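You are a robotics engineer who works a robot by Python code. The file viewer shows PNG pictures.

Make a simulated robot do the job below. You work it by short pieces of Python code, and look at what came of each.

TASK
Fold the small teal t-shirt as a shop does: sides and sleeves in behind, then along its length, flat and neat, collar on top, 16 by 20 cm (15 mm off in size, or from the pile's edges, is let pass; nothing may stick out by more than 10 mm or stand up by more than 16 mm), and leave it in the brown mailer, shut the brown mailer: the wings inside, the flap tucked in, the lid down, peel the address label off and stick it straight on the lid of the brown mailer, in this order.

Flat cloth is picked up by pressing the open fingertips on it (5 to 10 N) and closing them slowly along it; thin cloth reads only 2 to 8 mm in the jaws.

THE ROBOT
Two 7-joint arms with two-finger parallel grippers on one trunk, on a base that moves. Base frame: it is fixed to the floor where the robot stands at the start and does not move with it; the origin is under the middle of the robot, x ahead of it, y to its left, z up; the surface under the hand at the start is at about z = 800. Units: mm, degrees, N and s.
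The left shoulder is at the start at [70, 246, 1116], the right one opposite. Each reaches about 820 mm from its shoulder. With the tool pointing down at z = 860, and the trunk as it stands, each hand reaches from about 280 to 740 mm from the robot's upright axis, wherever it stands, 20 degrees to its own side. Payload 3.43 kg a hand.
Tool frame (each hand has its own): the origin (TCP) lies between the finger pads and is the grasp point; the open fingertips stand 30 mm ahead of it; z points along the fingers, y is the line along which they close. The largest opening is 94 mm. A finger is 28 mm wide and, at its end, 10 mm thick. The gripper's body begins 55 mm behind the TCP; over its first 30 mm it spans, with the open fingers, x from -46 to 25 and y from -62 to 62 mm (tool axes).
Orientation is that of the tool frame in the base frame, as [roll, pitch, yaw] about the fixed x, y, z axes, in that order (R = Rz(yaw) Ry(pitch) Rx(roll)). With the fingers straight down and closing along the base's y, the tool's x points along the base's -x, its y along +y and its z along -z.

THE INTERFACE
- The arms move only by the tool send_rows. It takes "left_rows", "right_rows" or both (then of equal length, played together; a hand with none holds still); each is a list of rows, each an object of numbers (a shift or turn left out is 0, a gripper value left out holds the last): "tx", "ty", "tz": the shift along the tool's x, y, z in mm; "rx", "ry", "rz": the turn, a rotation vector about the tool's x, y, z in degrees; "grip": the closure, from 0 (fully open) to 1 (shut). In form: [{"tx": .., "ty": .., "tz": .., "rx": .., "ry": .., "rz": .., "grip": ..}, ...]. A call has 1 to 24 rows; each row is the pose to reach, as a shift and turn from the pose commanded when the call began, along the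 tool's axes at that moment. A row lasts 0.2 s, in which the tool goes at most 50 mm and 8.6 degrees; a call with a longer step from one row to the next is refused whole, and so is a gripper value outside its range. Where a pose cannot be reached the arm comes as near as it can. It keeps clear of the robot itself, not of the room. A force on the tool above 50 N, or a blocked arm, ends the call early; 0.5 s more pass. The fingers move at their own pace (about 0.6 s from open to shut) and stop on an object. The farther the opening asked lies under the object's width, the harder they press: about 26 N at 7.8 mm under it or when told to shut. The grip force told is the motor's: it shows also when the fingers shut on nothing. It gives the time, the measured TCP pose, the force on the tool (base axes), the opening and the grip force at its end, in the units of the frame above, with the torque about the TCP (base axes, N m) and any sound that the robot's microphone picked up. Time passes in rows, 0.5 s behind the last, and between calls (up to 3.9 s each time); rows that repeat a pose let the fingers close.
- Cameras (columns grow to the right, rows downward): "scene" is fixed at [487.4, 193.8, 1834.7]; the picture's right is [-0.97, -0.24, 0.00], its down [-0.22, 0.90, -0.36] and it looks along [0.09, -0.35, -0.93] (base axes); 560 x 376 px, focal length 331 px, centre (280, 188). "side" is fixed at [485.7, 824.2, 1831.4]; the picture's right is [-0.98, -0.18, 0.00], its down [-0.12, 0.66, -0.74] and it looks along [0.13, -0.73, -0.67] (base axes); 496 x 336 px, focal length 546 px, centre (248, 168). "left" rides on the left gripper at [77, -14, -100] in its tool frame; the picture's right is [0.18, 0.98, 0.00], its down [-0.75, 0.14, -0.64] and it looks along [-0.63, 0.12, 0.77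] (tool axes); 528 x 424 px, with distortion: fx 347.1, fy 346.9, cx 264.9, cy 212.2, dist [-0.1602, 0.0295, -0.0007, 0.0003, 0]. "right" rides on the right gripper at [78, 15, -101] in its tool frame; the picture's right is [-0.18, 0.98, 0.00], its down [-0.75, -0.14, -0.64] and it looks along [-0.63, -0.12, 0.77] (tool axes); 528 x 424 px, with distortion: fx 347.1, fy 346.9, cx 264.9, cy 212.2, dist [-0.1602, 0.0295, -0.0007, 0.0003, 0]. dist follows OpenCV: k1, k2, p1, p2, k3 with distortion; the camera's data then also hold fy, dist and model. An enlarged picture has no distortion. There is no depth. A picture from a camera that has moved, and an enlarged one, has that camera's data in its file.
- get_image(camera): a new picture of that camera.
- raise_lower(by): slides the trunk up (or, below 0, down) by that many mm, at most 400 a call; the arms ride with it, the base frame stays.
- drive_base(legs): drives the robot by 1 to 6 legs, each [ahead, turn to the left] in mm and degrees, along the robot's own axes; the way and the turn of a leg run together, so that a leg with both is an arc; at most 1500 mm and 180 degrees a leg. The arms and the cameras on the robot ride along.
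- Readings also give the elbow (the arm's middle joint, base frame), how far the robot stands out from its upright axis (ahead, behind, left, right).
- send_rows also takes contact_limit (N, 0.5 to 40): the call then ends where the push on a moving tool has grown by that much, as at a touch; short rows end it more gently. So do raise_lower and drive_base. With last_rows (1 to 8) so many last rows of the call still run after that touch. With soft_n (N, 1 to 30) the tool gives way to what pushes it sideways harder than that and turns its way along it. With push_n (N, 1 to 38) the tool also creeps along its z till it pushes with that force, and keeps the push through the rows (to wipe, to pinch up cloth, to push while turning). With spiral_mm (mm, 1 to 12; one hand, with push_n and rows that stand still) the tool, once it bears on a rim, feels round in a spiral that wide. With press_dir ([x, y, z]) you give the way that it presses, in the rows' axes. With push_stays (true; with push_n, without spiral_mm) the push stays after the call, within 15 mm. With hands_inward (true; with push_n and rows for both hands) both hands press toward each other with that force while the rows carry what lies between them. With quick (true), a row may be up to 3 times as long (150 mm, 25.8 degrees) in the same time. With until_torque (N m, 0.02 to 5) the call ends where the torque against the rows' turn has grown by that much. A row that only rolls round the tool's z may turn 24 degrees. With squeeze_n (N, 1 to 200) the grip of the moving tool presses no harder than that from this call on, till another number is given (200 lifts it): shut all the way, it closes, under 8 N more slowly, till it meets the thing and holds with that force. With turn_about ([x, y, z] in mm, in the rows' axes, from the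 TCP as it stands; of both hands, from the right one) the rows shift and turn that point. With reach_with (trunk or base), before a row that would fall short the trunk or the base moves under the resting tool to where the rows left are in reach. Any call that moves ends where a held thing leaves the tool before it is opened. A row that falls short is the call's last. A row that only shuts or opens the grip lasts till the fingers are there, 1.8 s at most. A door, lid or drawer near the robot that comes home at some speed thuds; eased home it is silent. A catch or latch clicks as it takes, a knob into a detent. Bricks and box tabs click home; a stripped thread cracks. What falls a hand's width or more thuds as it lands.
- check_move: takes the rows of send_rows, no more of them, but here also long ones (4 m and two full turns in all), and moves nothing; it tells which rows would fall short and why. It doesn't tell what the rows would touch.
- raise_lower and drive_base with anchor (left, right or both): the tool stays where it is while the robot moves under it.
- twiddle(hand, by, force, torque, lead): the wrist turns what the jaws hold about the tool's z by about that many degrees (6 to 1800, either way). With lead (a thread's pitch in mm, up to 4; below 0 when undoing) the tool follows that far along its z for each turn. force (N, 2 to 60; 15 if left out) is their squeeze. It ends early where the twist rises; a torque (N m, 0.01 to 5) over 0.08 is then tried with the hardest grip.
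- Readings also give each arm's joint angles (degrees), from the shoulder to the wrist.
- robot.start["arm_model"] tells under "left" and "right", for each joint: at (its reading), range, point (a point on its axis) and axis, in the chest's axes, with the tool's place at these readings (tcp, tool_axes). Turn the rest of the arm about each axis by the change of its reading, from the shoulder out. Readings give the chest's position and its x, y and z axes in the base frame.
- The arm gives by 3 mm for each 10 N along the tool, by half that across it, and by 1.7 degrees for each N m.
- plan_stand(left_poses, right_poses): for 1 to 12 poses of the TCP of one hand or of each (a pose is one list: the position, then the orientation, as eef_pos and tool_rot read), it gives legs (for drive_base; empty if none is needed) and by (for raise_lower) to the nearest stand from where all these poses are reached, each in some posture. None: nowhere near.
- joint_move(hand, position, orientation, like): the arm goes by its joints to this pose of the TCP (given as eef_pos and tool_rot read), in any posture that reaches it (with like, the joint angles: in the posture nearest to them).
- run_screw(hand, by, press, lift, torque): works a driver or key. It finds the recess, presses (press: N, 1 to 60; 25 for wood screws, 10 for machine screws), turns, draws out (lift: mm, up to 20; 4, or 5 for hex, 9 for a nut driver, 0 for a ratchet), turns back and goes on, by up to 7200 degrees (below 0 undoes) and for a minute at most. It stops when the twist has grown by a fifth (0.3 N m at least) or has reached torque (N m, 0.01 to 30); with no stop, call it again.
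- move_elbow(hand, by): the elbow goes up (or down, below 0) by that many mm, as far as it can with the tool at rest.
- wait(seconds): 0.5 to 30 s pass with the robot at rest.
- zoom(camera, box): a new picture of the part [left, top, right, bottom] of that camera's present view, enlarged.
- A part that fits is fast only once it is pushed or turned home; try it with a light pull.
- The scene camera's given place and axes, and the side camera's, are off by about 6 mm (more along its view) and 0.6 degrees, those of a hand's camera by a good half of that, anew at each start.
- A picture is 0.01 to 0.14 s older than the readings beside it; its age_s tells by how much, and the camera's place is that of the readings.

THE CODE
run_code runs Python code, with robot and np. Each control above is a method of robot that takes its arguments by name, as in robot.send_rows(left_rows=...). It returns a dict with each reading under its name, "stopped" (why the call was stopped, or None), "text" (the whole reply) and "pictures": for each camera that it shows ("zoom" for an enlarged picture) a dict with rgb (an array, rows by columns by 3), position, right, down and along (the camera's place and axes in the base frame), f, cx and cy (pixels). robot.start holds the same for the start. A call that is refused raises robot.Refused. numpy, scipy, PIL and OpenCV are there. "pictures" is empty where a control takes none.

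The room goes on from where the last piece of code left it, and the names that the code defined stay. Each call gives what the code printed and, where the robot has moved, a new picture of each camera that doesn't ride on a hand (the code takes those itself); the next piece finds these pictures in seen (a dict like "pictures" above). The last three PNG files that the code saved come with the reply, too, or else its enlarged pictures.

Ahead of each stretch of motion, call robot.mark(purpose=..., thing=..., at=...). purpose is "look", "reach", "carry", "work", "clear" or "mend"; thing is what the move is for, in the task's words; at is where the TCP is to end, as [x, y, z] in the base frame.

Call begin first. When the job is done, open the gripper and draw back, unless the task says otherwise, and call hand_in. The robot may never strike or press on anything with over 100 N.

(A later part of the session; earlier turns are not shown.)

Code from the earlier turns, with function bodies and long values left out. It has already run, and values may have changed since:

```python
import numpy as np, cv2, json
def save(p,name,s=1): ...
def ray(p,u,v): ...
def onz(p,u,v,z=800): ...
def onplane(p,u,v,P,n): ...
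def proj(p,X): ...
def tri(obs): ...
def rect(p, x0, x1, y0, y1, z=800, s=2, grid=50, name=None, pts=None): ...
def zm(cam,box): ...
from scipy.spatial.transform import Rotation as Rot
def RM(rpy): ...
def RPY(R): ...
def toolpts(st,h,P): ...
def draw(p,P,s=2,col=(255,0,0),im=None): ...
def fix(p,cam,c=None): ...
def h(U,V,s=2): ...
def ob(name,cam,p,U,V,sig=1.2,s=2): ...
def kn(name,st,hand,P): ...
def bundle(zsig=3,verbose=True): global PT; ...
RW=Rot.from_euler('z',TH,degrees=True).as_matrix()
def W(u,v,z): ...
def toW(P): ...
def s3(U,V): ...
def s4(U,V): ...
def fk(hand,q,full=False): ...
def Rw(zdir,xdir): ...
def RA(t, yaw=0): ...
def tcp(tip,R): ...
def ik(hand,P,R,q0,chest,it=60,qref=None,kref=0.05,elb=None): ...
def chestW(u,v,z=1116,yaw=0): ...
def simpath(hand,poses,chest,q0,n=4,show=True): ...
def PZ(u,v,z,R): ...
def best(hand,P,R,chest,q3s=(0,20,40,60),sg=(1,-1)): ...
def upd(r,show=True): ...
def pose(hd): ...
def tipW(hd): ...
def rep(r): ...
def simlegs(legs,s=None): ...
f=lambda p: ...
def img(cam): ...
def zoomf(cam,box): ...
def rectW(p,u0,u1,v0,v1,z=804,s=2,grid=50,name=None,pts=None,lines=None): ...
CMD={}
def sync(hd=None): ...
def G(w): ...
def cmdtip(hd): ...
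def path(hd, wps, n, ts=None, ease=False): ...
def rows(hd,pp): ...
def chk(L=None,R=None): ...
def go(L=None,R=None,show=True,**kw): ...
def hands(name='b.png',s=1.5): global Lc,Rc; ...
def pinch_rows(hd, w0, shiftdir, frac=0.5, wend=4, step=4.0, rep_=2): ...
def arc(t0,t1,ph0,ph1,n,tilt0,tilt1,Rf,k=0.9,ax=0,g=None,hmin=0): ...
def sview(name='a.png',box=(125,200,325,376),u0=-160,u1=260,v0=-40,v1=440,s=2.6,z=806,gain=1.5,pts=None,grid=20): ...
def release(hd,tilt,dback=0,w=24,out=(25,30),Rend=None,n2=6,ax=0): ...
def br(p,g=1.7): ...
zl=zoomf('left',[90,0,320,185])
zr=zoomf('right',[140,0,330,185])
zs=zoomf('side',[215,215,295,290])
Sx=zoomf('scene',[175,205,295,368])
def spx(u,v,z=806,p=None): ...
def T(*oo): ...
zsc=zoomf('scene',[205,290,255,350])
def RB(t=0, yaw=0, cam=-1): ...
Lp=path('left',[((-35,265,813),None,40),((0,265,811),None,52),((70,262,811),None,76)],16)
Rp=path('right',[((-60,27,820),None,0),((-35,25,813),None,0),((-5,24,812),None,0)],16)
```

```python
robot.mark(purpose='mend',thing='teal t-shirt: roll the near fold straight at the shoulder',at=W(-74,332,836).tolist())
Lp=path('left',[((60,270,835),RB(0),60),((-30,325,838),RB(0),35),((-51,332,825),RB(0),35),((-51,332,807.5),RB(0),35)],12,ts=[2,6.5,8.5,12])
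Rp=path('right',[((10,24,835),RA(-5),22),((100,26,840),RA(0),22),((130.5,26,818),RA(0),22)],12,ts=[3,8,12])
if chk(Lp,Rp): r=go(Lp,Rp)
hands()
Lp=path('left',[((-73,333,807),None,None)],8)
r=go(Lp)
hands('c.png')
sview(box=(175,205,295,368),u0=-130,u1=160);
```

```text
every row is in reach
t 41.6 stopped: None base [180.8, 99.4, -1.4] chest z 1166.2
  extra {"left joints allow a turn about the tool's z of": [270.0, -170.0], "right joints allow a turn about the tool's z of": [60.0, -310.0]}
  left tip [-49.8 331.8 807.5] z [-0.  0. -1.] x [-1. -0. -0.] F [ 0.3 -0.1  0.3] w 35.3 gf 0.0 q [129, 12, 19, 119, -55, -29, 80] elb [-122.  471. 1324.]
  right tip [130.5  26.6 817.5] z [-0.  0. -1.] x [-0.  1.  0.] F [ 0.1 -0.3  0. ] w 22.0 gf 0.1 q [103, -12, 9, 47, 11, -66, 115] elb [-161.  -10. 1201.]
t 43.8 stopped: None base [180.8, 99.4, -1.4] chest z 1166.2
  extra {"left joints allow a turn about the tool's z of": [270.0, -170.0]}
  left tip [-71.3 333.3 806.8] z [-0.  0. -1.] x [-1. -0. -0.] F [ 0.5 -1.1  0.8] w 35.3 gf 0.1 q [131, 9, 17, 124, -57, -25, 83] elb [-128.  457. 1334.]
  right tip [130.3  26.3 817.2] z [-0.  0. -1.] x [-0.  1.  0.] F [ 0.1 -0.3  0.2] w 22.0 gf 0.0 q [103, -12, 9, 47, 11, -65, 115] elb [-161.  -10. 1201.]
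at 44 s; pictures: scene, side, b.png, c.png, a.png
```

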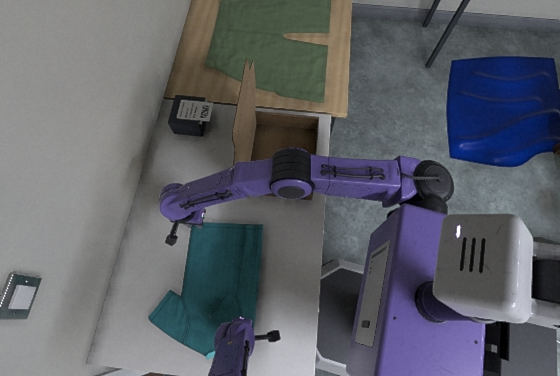

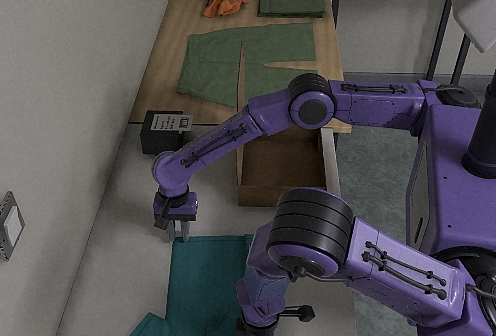

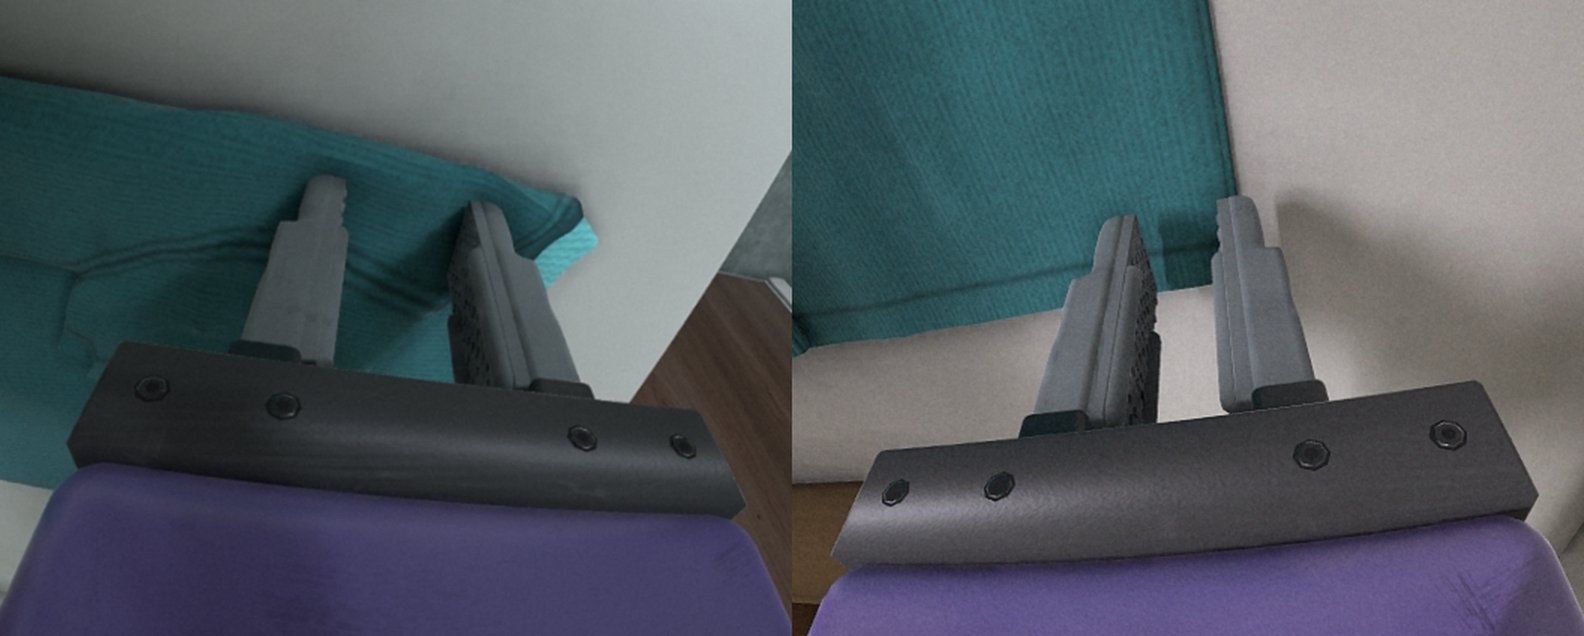

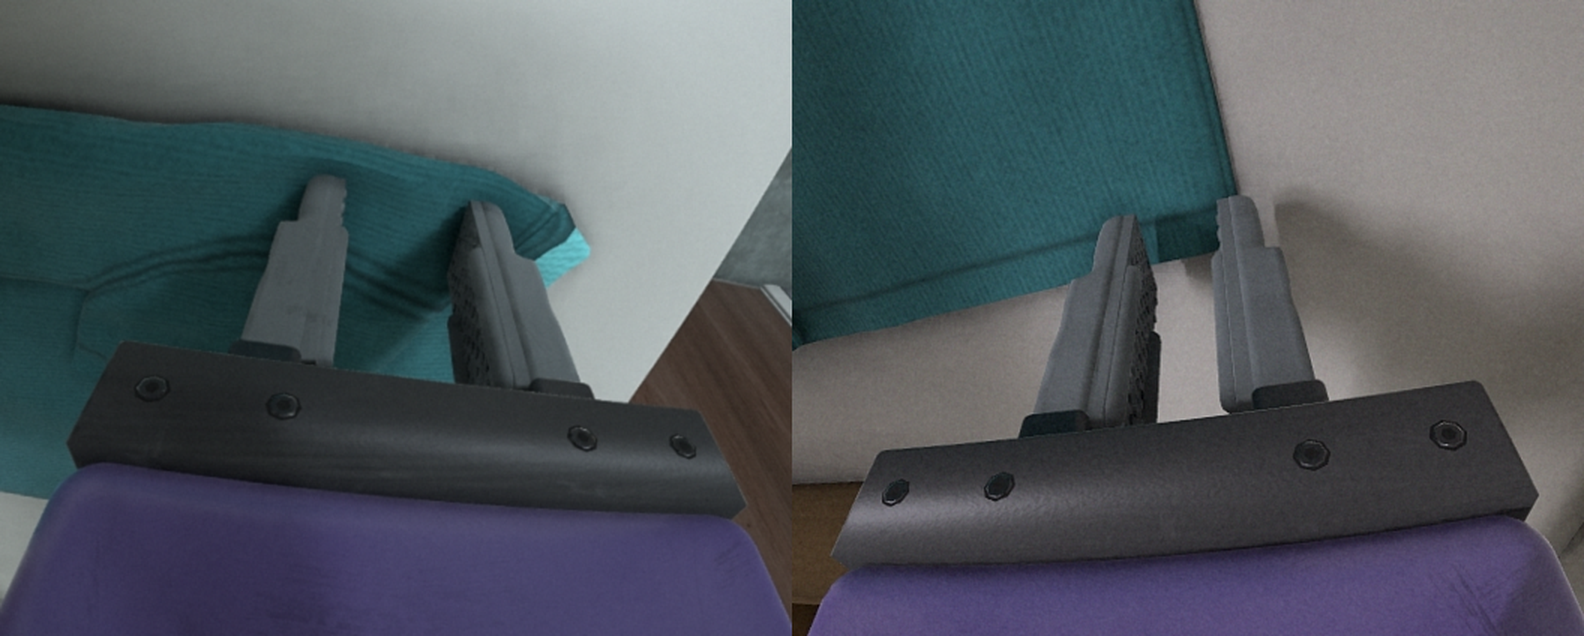

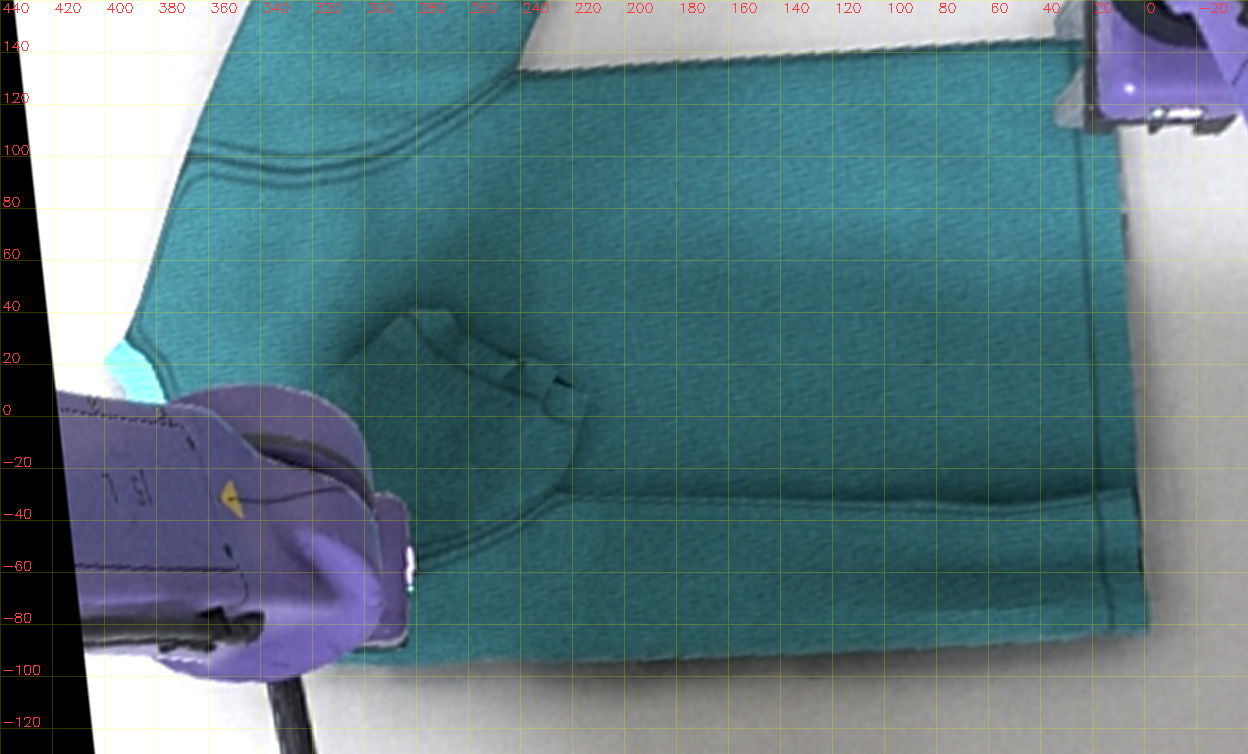

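```python
def lean(R,deg,axis='y'): return R@Rot.from_euler(axis,deg,degrees=True).as_matrix()
Rpin=lean(RA(0),15);print((RW.T@Rpin)[:,2])
robot.mark(purpose='mend',thing='teal t-shirt: hold the body down',at=W(75,267,833).tolist())
Rp=path('right',[((115,80,838),RA(0),30),((80,250,838),Rpin,36),((76,275,812),Rpin,36)],10,ts=[2.5,7,10])
if chk(None,Rp):
    r=go(None,Rp)
    Rp=[Rp[-1]]*4
    r=go(None,Rp,push_n=5,push_stays=True)
    robot.mark(purpose='mend',thing='teal t-shirt: roll the near fold straight at the shoulder',at=W(-95,332,836).tolist())
    r=go(path('left',[((-95,332,807),None,None)],8))
hands('c.png')
sview(box=(175,205,295,368),u0=-130,u1=160);
```

```text
[ 4.25610801e-18  2.58819045e-01 -9.65925826e-01]
every row is in reach
t 46.4 stopped: None base [180.8, 99.4, -1.4] chest z 1166.0
  extra {"right joints allow a turn about the tool's z of": [40.0, -330.0]}
  left tip [-72.  333.  807.1] z [-0.  0. -1.] x [-1. -0. -0.] F [ 0.6 -0.6  0.5] w 35.3 gf 0.1 q [131, 9, 18, 124, -57, -25, 83] elb [-129.  456. 1334.]
  right tip [ 75.8 274.9 813.1] z [-0.    0.26 -0.97] x [-0.    0.97  0.26] F [-0.5 -0.6  0.3] w 35.0 gf 0.1 q [98, -19, 38, 48, -11, -59, 137] elb [-167.   41. 1178.]
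t 47.6 stopped: None base [180.8, 99.4, -1.4] chest z 1166.0
  extra {'left_mean force': [0.76, -0.53, 0.36], 'right_mean force': [-0.15, -0.45, 0.58], 'right_still pressing with': 5, "right joints allow a turn about the tool's z of": [40.0, -330.0]}
  left tip [-72.1 333.1 807.1] z [-0.  0. -1.] x [-1. -0. -0.] F [ 0.6 -0.6  0.3] w 35.3 gf 0.1 q [131, 9, 18, 124, -57, -25, 83] elb [-129.  456. 1334.]
  right tip [ 75.7 276.9 806.6] z [-0.    0.26 -0.97] x [-0.    0.97  0.26] F [ 0.2 -0.4  0.6] w 35.0 gf 0.1 q [96, -20, 38, 46, -11, -59, 136] elb [-167.   44. 1172.]
t 49.7 stopped: None base [180.8, 99.4, -1.4] chest z 1166.0
  extra {'right_still pressing with': 5, "left joints allow a turn about the tool's z of": [280.0, -170.0]}
  left tip [-93.8 331.5 806.9] z [ 0.  0. -1.] x [-1. -0. -0.] F [ 0.4 -0.4  1.1] w 35.3 gf 0.0 q [133, 4, 17, 127, -59, -20, 86] elb [-136.  435. 1343.]
  right tip [ 75.5 277.3 805.5] z [ 0.    0.26 -0.97] x [-0.    0.97  0.26] F [ 0.5 -0.6  5.1] w 35.0 gf 0.1 q [96, -20, 38, 46, -11, -59, 136] elb [-167.   45. 1171.]
at 50 s; pictures: scene, side, c.png, a.png
```

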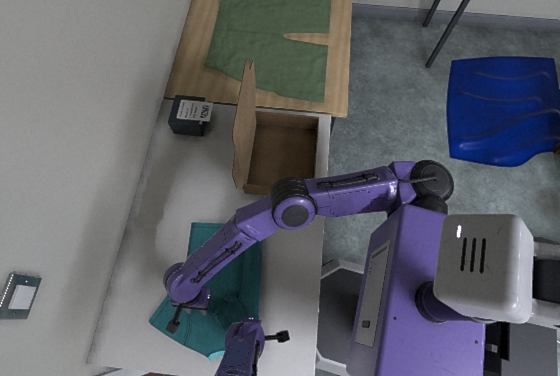

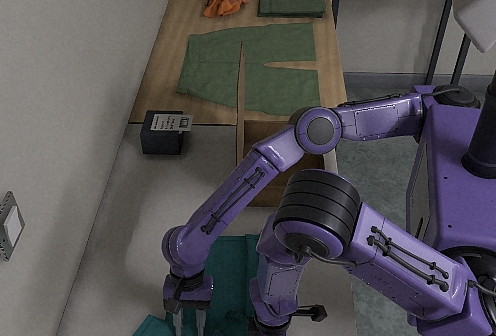

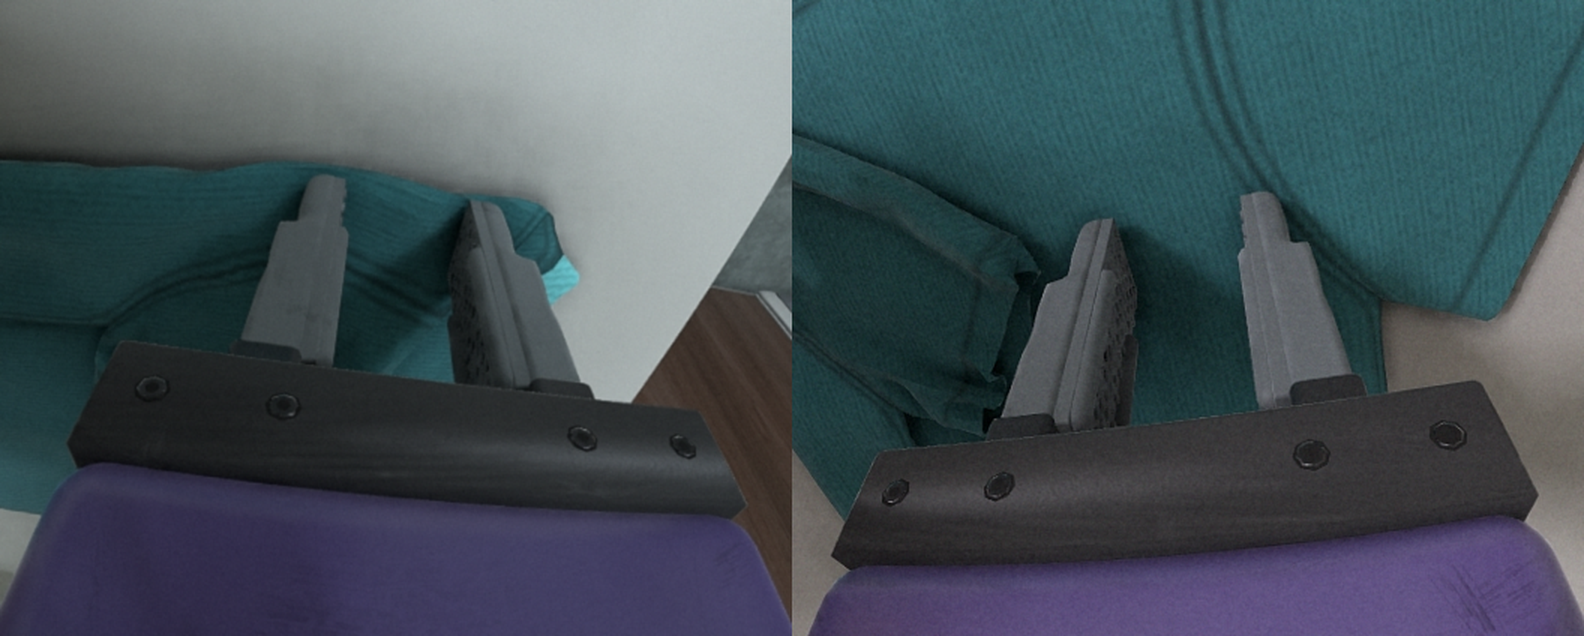

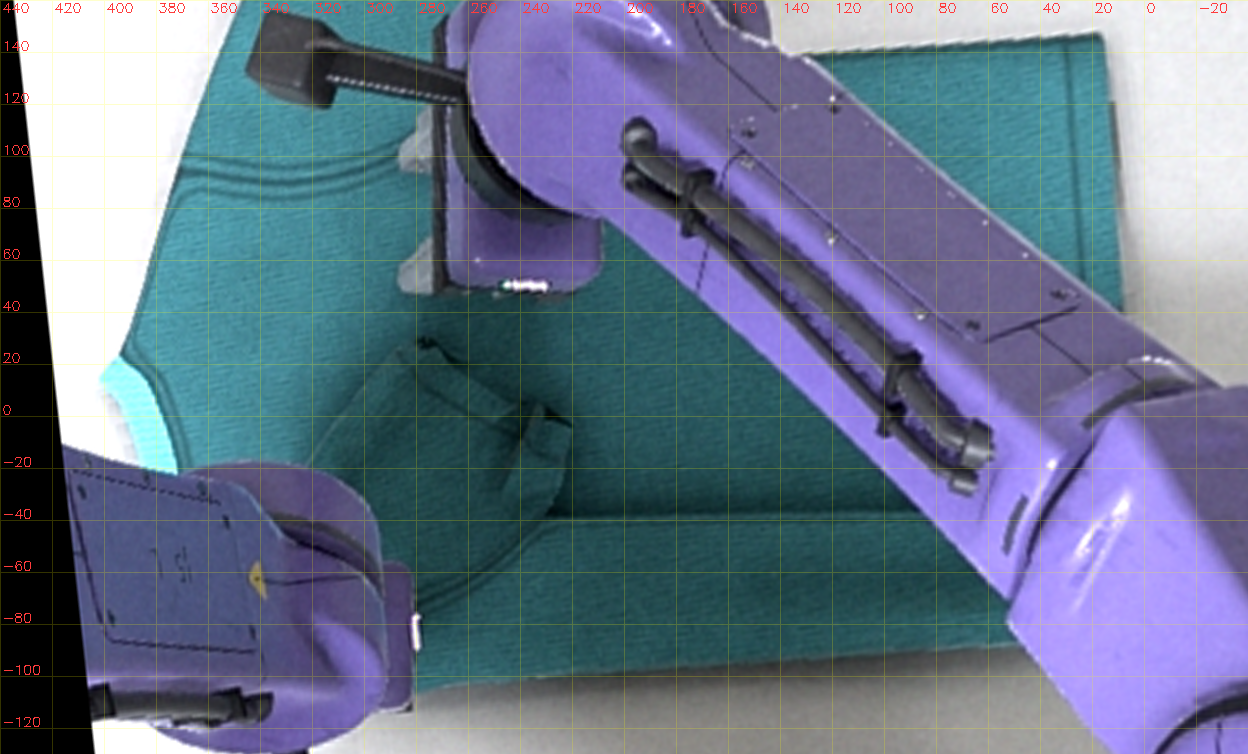

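```python
Sx=sview(box=(130,200,300,372),u0=-140,u1=250,s=2.4,name='b.png')
sync('right')
robot.mark(purpose='reach',thing='teal t-shirt, far sleeve and hem corner',at=W(188,320,870).tolist())
Rf=RA(0,4.5)
Lp=path('left',[((-92,332,840),RB(0),35),((-20,340,875),RB(0,-30),30),((185,322,845),Rf,24)],18,ts=[3,8,18])
Rp=path('right',[((77,268,840),None,30),((110,120,860),Rf,24),((131,44,830),Rf,22)],18,ts=[2,8,16])
if chk(Lp,Rp): r=go(Lp,Rp)
hands('c.png')
Sx=sview(box=(130,200,300,372),u0=-140,u1=250,s=2.4);
```

```text
every row is in reach
t 56.3 stopped: None base [180.8, 99.4, -1.4] chest z 1166.0
  extra {"left joints allow a turn about the tool's z of": [150.0, -230.0], "right joints allow a turn about the tool's z of": [60.0, -310.0]}
  left tip [186.5 322.1 845.4] z [-0.  0. -1.] x [-0.08  1.    0.  ] F [-0.4  0.4 -1. ] w 23.2 gf 0.0 q [99, 19, 49, 56, -38, -77, -27] elb [ -78.  485. 1192.]
  right tip [130.6  44.1 826.9] z [-0.01  0.   -1.  ] x [-0.08  1.    0.  ] F [-0.1 -0.5  0.2] w 21.0 gf 0.0 q [100, -5, 29, 46, -13, -71, 123] elb [-160.  -37. 1193.]
at 56 s; pictures: scene, side, b.png, c.png, a.png
```

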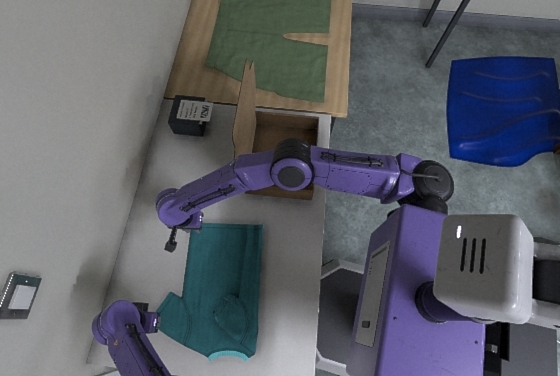

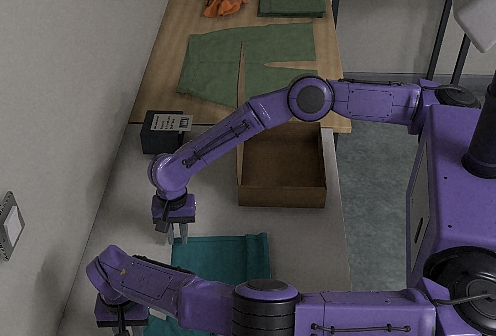

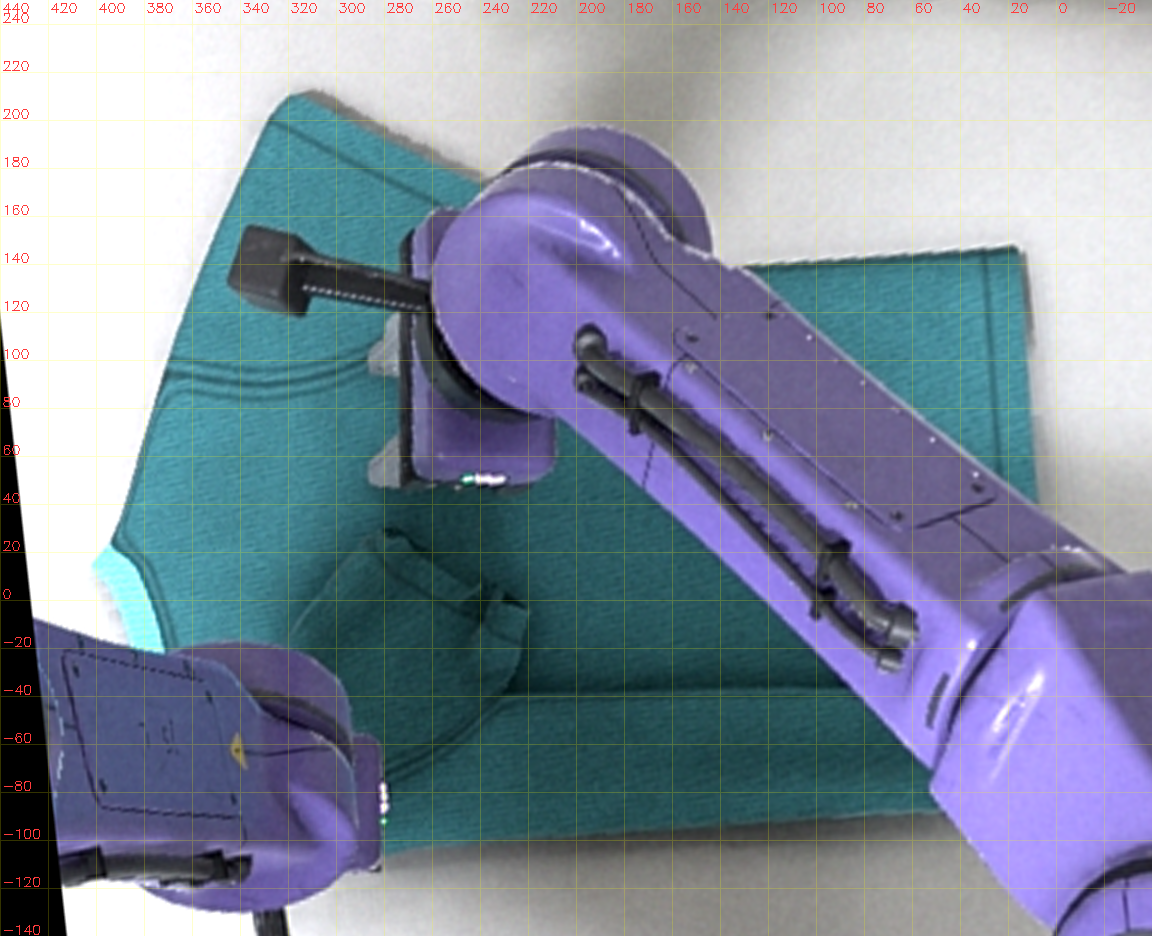

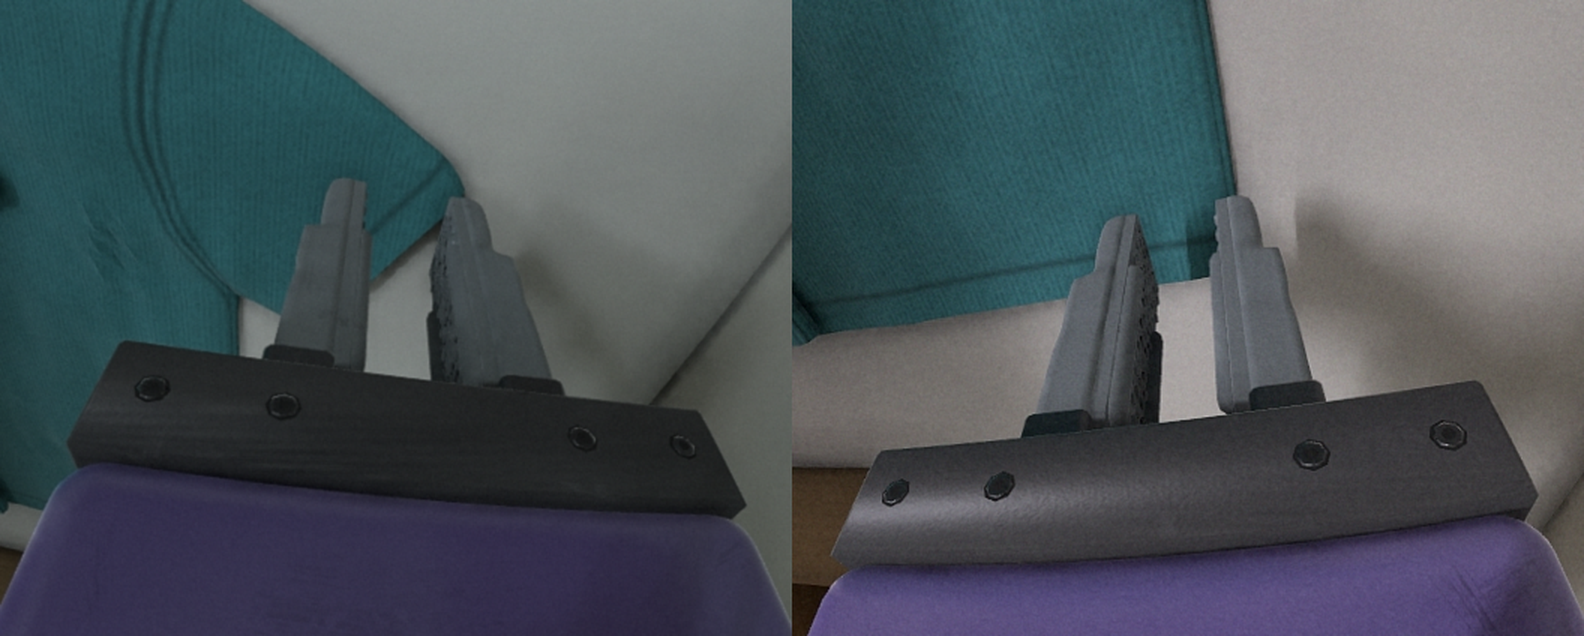

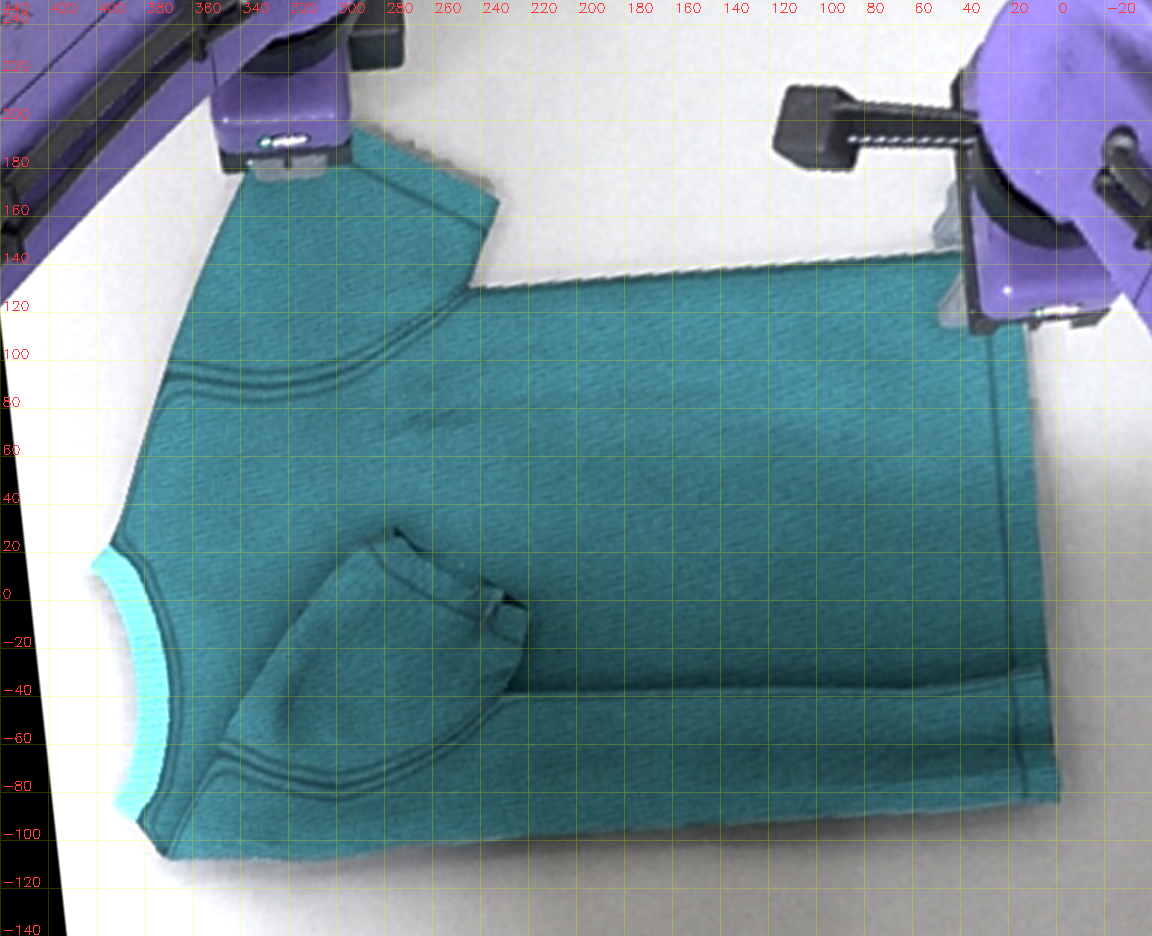

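```python
SA=4.3;SO=np.array([-2.,5.,0])
def S(a,b,z): return SO+Rot.from_euler('z',SA,degrees=True).apply([a,b,z])
def toS(w): return Rot.from_euler('z',-SA,degrees=True).apply(np.array(w,float)-SO)
def RS(t): return RA(t,SA)
def foot(c,w): return [S(c[0]+s*(w/2+d),c[1]+e,803) for s in(-1,1) for d in(0,8) for e in(-13,13)]
for p in(Lc,Rc): p['rgb']=br(p,1.5)
a=rectW(Lc,140,260,250,380,s=5,pts=foot((217,299),24),grid=20);b=rectW(Rc,80,200,-10,120,s=5,pts=foot((135,26),22),grid=20)
save(np.hstack([a,b]),'a.png')
```

```text
at 56 s; pictures: a.png
```

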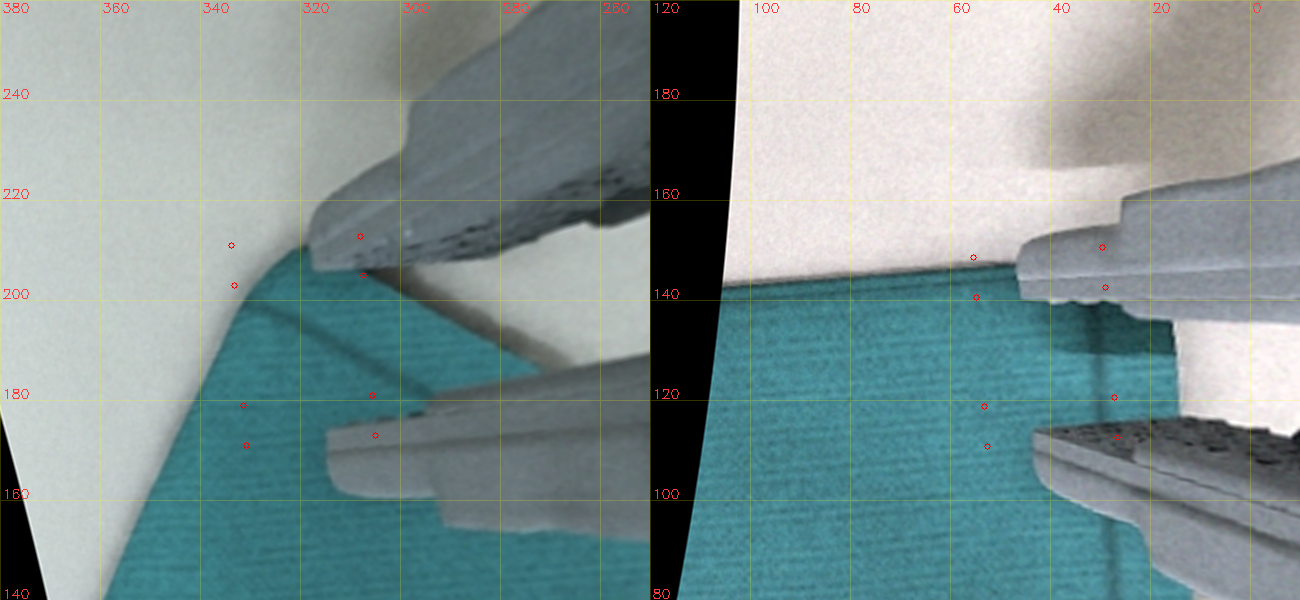

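```python
eS=S(1,0,0)-S(0,0,0)
Lp=path('left',[(S(216,301,822),RS(0),24),(S(216,301,806),RS(0),24)],5); Lp+=[Lp[-1]]*5
Rp=path('right',[(S(137,26,815),RS(0),22),(S(137,26,805),RS(0),22)],5); Rp+=[Rp[-1]]*5
r=go(Lp,Rp,push_n=7)
def pinch_rows(hd,w0,shiftdir,frac=0.5,wend=4,step=4.,rep_=2):
    ws=[w0];w_=w0
    while w_-step>=9: w_-=step;ws+=[w_]*rep_
    ws+=[0.]*4
    t0=cmdtip(hd);R=CMD[hd][1];out=[]
    eff=np.maximum(ws,wend);sm=np.convolve(np.r_[eff,eff[-1],eff[-1]],[0.3,0.4,0.3],'valid')
    for i,(w_,e) in enumerate(zip(ws,sm)): out.append((t0+np.array(shiftdir,float)*frac*(w0-e),R,G(w_) if i else None))
    return out
robot.mark(purpose='work',thing='teal t-shirt: pinch the far edge',at=W(*S(206,301,832)).tolist())
for hd in('left','right'): CMD[hd]=(CMD[hd][0],RS(0))
Lp=pinch_rows('left',24,-eS);Rp=pinch_rows('right',22,-eS)
r=go(Lp,Rp,push_n=7)
save(np.hstack([zm('left',[150,50,400,260])['rgb'],zm('right',[130,60,380,270])['rgb']]),'b.png',1.5)
Sx=sview(box=(130,200,300,372),u0=-140,u1=250,s=2.4);
```

```text
t 58.6 stopped: None base [180.8, 99.4, -1.4] chest z 1165.9
  extra {'left_mean force': [-0.57, 1.4, 12.84], 'right_mean force': [1.59, -0.17, 10.86], "left joints allow a turn about the tool's z of": [150.0, -230.0], "right joints allow a turn about the tool's z of": [60.0, -310.0]}
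  left tip [191.7 321.5 802.7] z [ 0.01  0.   -1.  ] x [-0.08  1.    0.  ] F [-1.   1.3  8.4] w 23.2 gf 0.2 q [93, 16, 48, 48, -38, -74, -31] elb [ -75.  468. 1161.]
  right tip [132.   41.1 801.9] z [-0.  0. -1.] x [-0.07  1.    0.  ] F [ 1.  -0.   6.9] w 20.9 gf 0.1 q [96, -6, 28, 41, -13, -70, 122] elb [-158.  -32. 1168.]
t 60.9 stopped: None base [180.8, 99.4, -1.4] chest z 1166.1
  extra {'left_mean force': [2.05, 1.02, 6.98], 'right_mean force': [2.16, 0.22, 7.09], "left joints allow a turn about the tool's z of": [150.0, -230.0], "right joints allow a turn about the tool's z of": [60.0, -310.0]}
  left tip [182.5 320.4 802.7] z [ 0.01 -0.   -1.  ] x [-0.08  1.   -0.  ] F [2.  1.  7.4] w 1.4 gf 1.8 q [95, 17, 47, 54, -39, -72, -30] elb [ -76.  477. 1170.]
  right tip [124.2  40.7 802.1] z [-0. -0. -1.] x [-0.08  1.   -0.  ] F [ 2.2 -0.3  6.7] w 2.5 gf 9.0 q [98, -5, 28, 47, -14, -67, 122] elb [-159.  -36. 1182.]
at 62 s; pictures: scene, side, b.png, a.png
```

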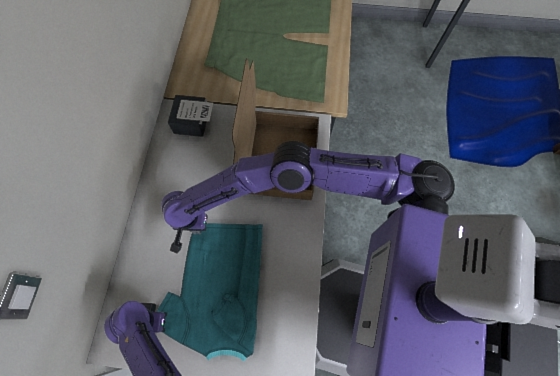

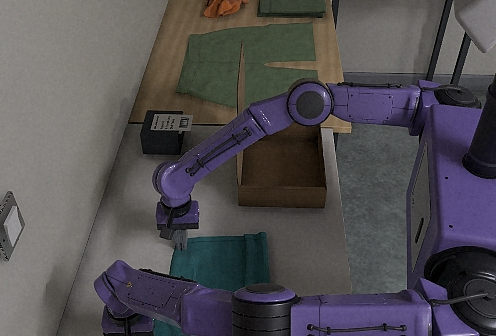

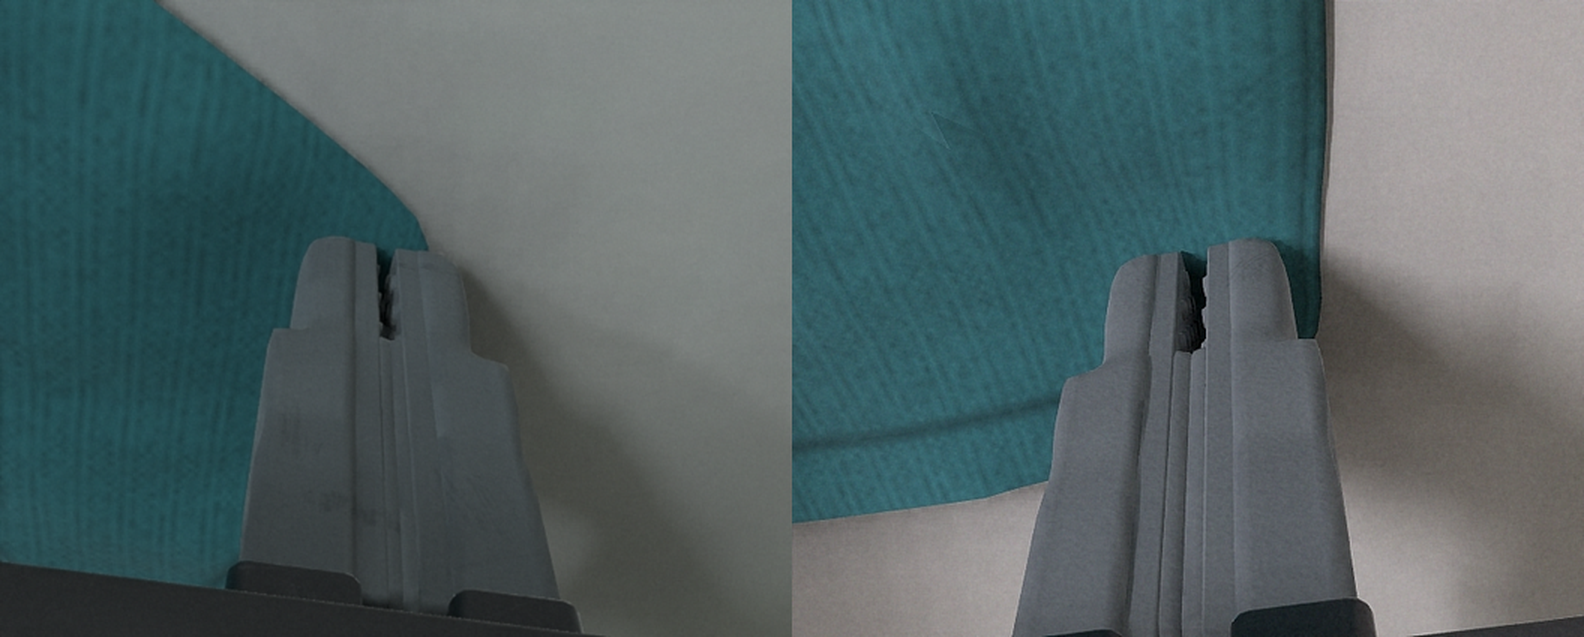

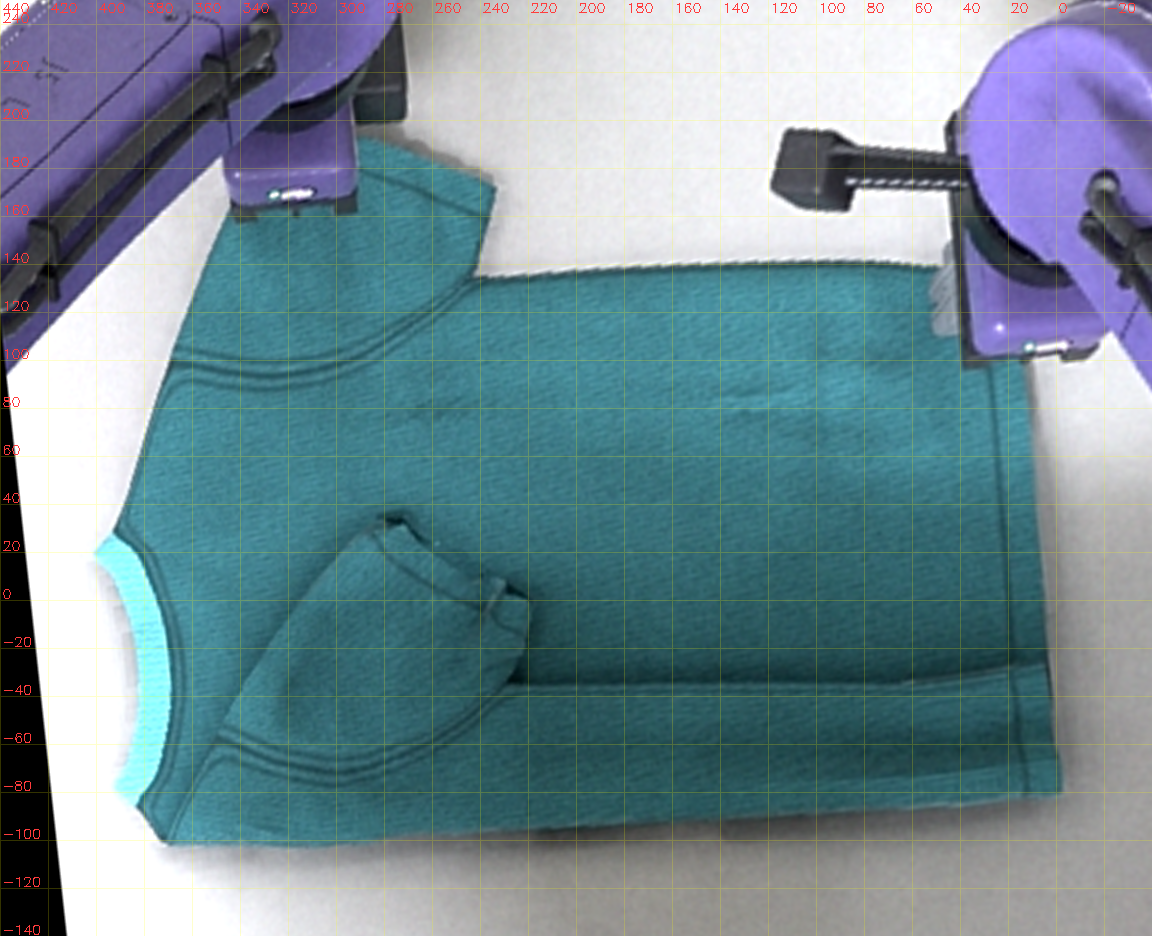

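```python
robot.mark(purpose='work',thing='teal t-shirt: fold the far side and sleeve in',at=W(*S(-30,305,845)).tolist())
tl=toS(tipW('left'));tr=toS(tipW('right'));print(tl,tr)
Lp=path('left',[(S(tl[0]-3,tl[1],820),RS(2),None)],4);Rp=path('right',[(S(tr[0]-3,tr[1],816),RS(2),None)],4)
Lp=[(a,b,None) for a,b,c in Lp];Rp=[(a,b,None) for a,b,c in Rp]
r=go(Lp,Rp)
save(np.hstack([br(zm('left',[120,20,420,280]),1.5),br(zm('right',[100,20,400,280]),1.5)]),'b.png',1.5)
save(np.hstack([br(zm('side',[150,200,230,280]))]),'a.png',1.5)
```

```text
[207.65524609 300.66757398 802.70045692] [128.56490367  26.16294831 802.10009139]
t 62.9 stopped: None base [180.8, 99.4, -1.4] chest z 1166.0
  extra {"left joints allow a turn about the tool's z of": [150.0, -230.0], "right joints allow a turn about the tool's z of": [70.0, -310.0]}
  left tip [179.7 321.  817.9] z [ 0.03  0.01 -1.  ] x [-0.07  1.    0.01] F [ 0.1  0.3 -1.3] w 0.8 gf 0.0 q [99, 19, 46, 60, -41, -70, -27] elb [ -78.  485. 1189.]
  right tip [120.7  40.7 813.8] z [ 0.03  0.01 -1.  ] x [-0.07  1.    0.01] F [ 0.2 -0.1 -0.5] w 2.4 gf 8.4 q [103, -3, 27, 54, -15, -62, 122] elb [-162.  -43. 1206.]
at 63 s; pictures: scene, side, b.png, a.png
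```

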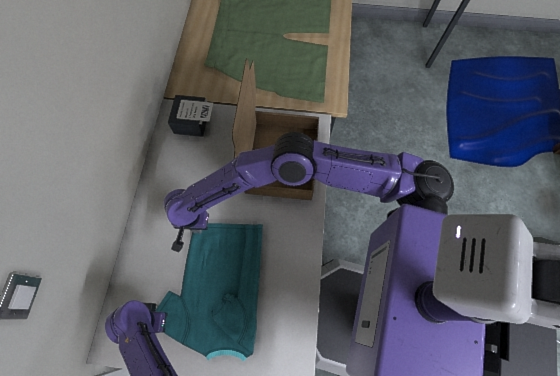

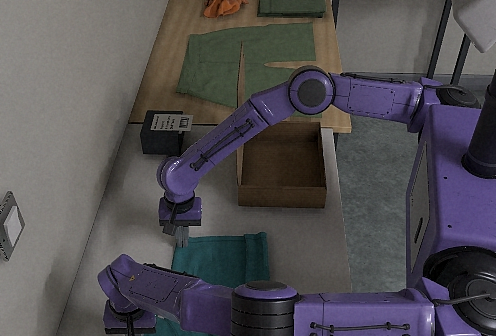

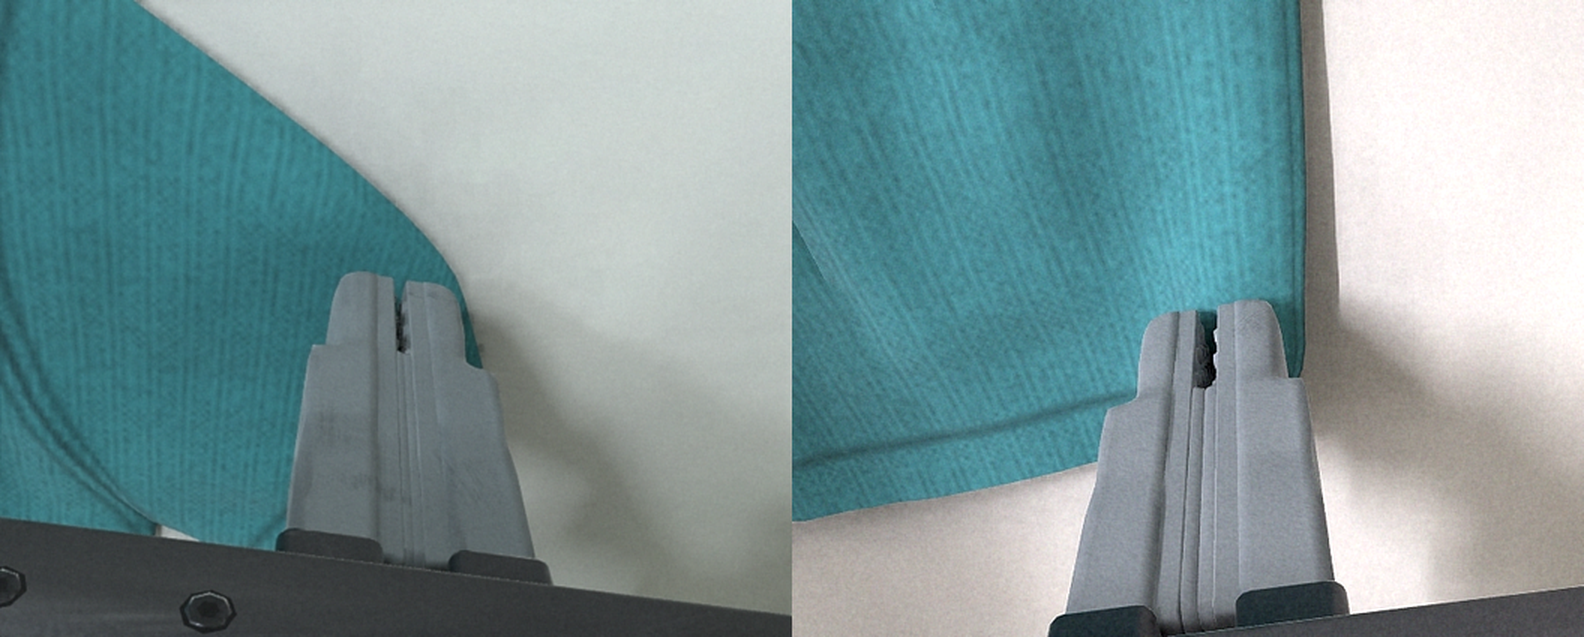

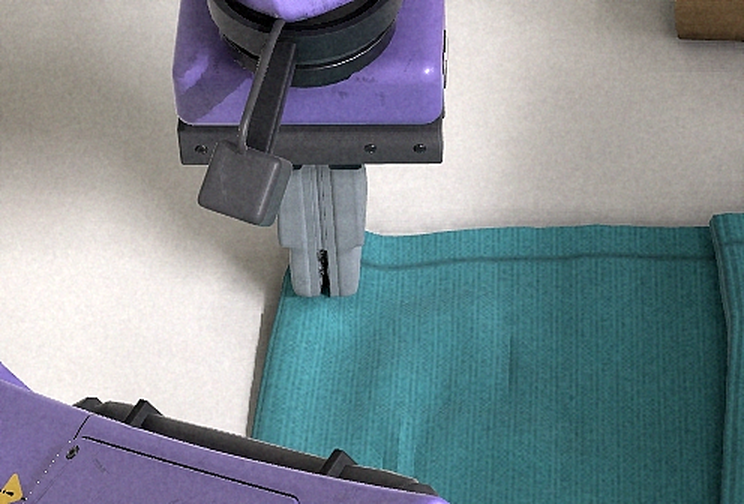

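```python
Lc=img('left');Lc['rgb']=br(Lc,1.5)
rectW(Lc,120,240,230,380,s=6,pts=foot((209,301),34),grid=20,name='a.png');
```

```text
at 63 s; pictures: a.png
```

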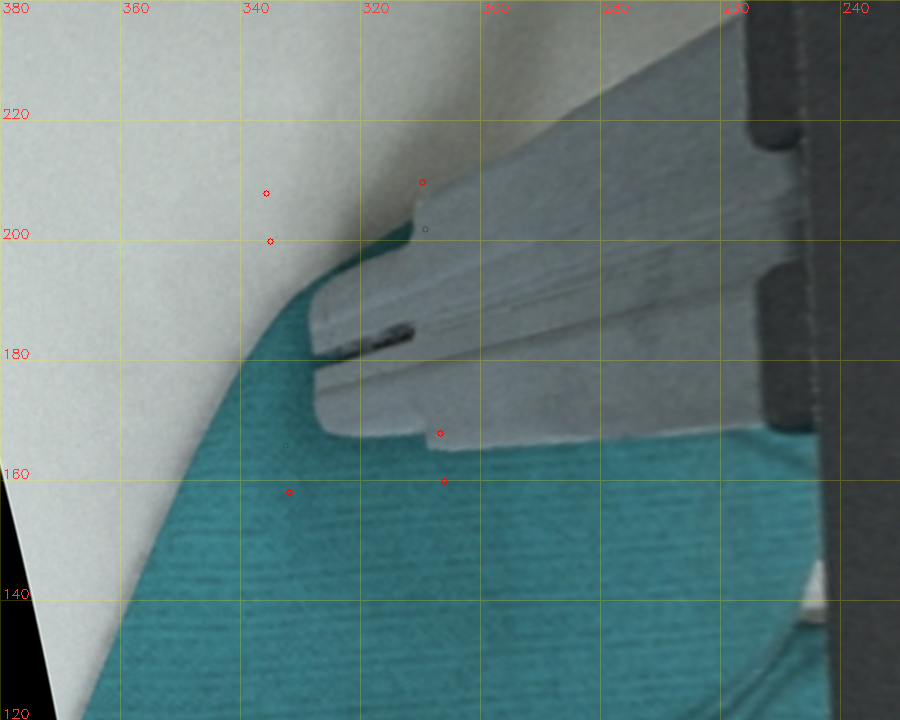

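```python
robot.mark(purpose='mend',thing='teal t-shirt: pinch the far sleeve anew',at=W(*S(205,298,833)).tolist())
r=go(path('left',[(S(205,298,820),RS(0),34)],3))
Lc=img('left');Lc['rgb']=br(Lc,1.5)
rectW(Lc,120,240,230,380,s=6,pts=foot((205,298),34),grid=20,name='a.png');save(Lc,'b.png',1.5)
```

```text
t 64.0 stopped: None base [180.8, 99.4, -1.4] chest z 1166.0
  extra {"left joints allow a turn about the tool's z of": [150.0, -230.0]}
  left tip [180.3 317.6 817.9] z [-0.  0. -1.] x [-0.07  1.    0.  ] F [-0.2  0.3 -0.2] w 33.9 gf 0.2 q [97, 18, 47, 56, -38, -73, -29] elb [ -76.  479. 1182.]
  right tip [120.8  40.6 813.7] z [ 0.03  0.01 -1.  ] x [-0.07  1.    0.01] F [-0.1 -0.2 -0.6] w 2.4 gf 8.4 q [103, -3, 27, 54, -15, -62, 122] elb [-162.  -43. 1206.]
at 64 s; pictures: scene, side, a.png, b.png
```

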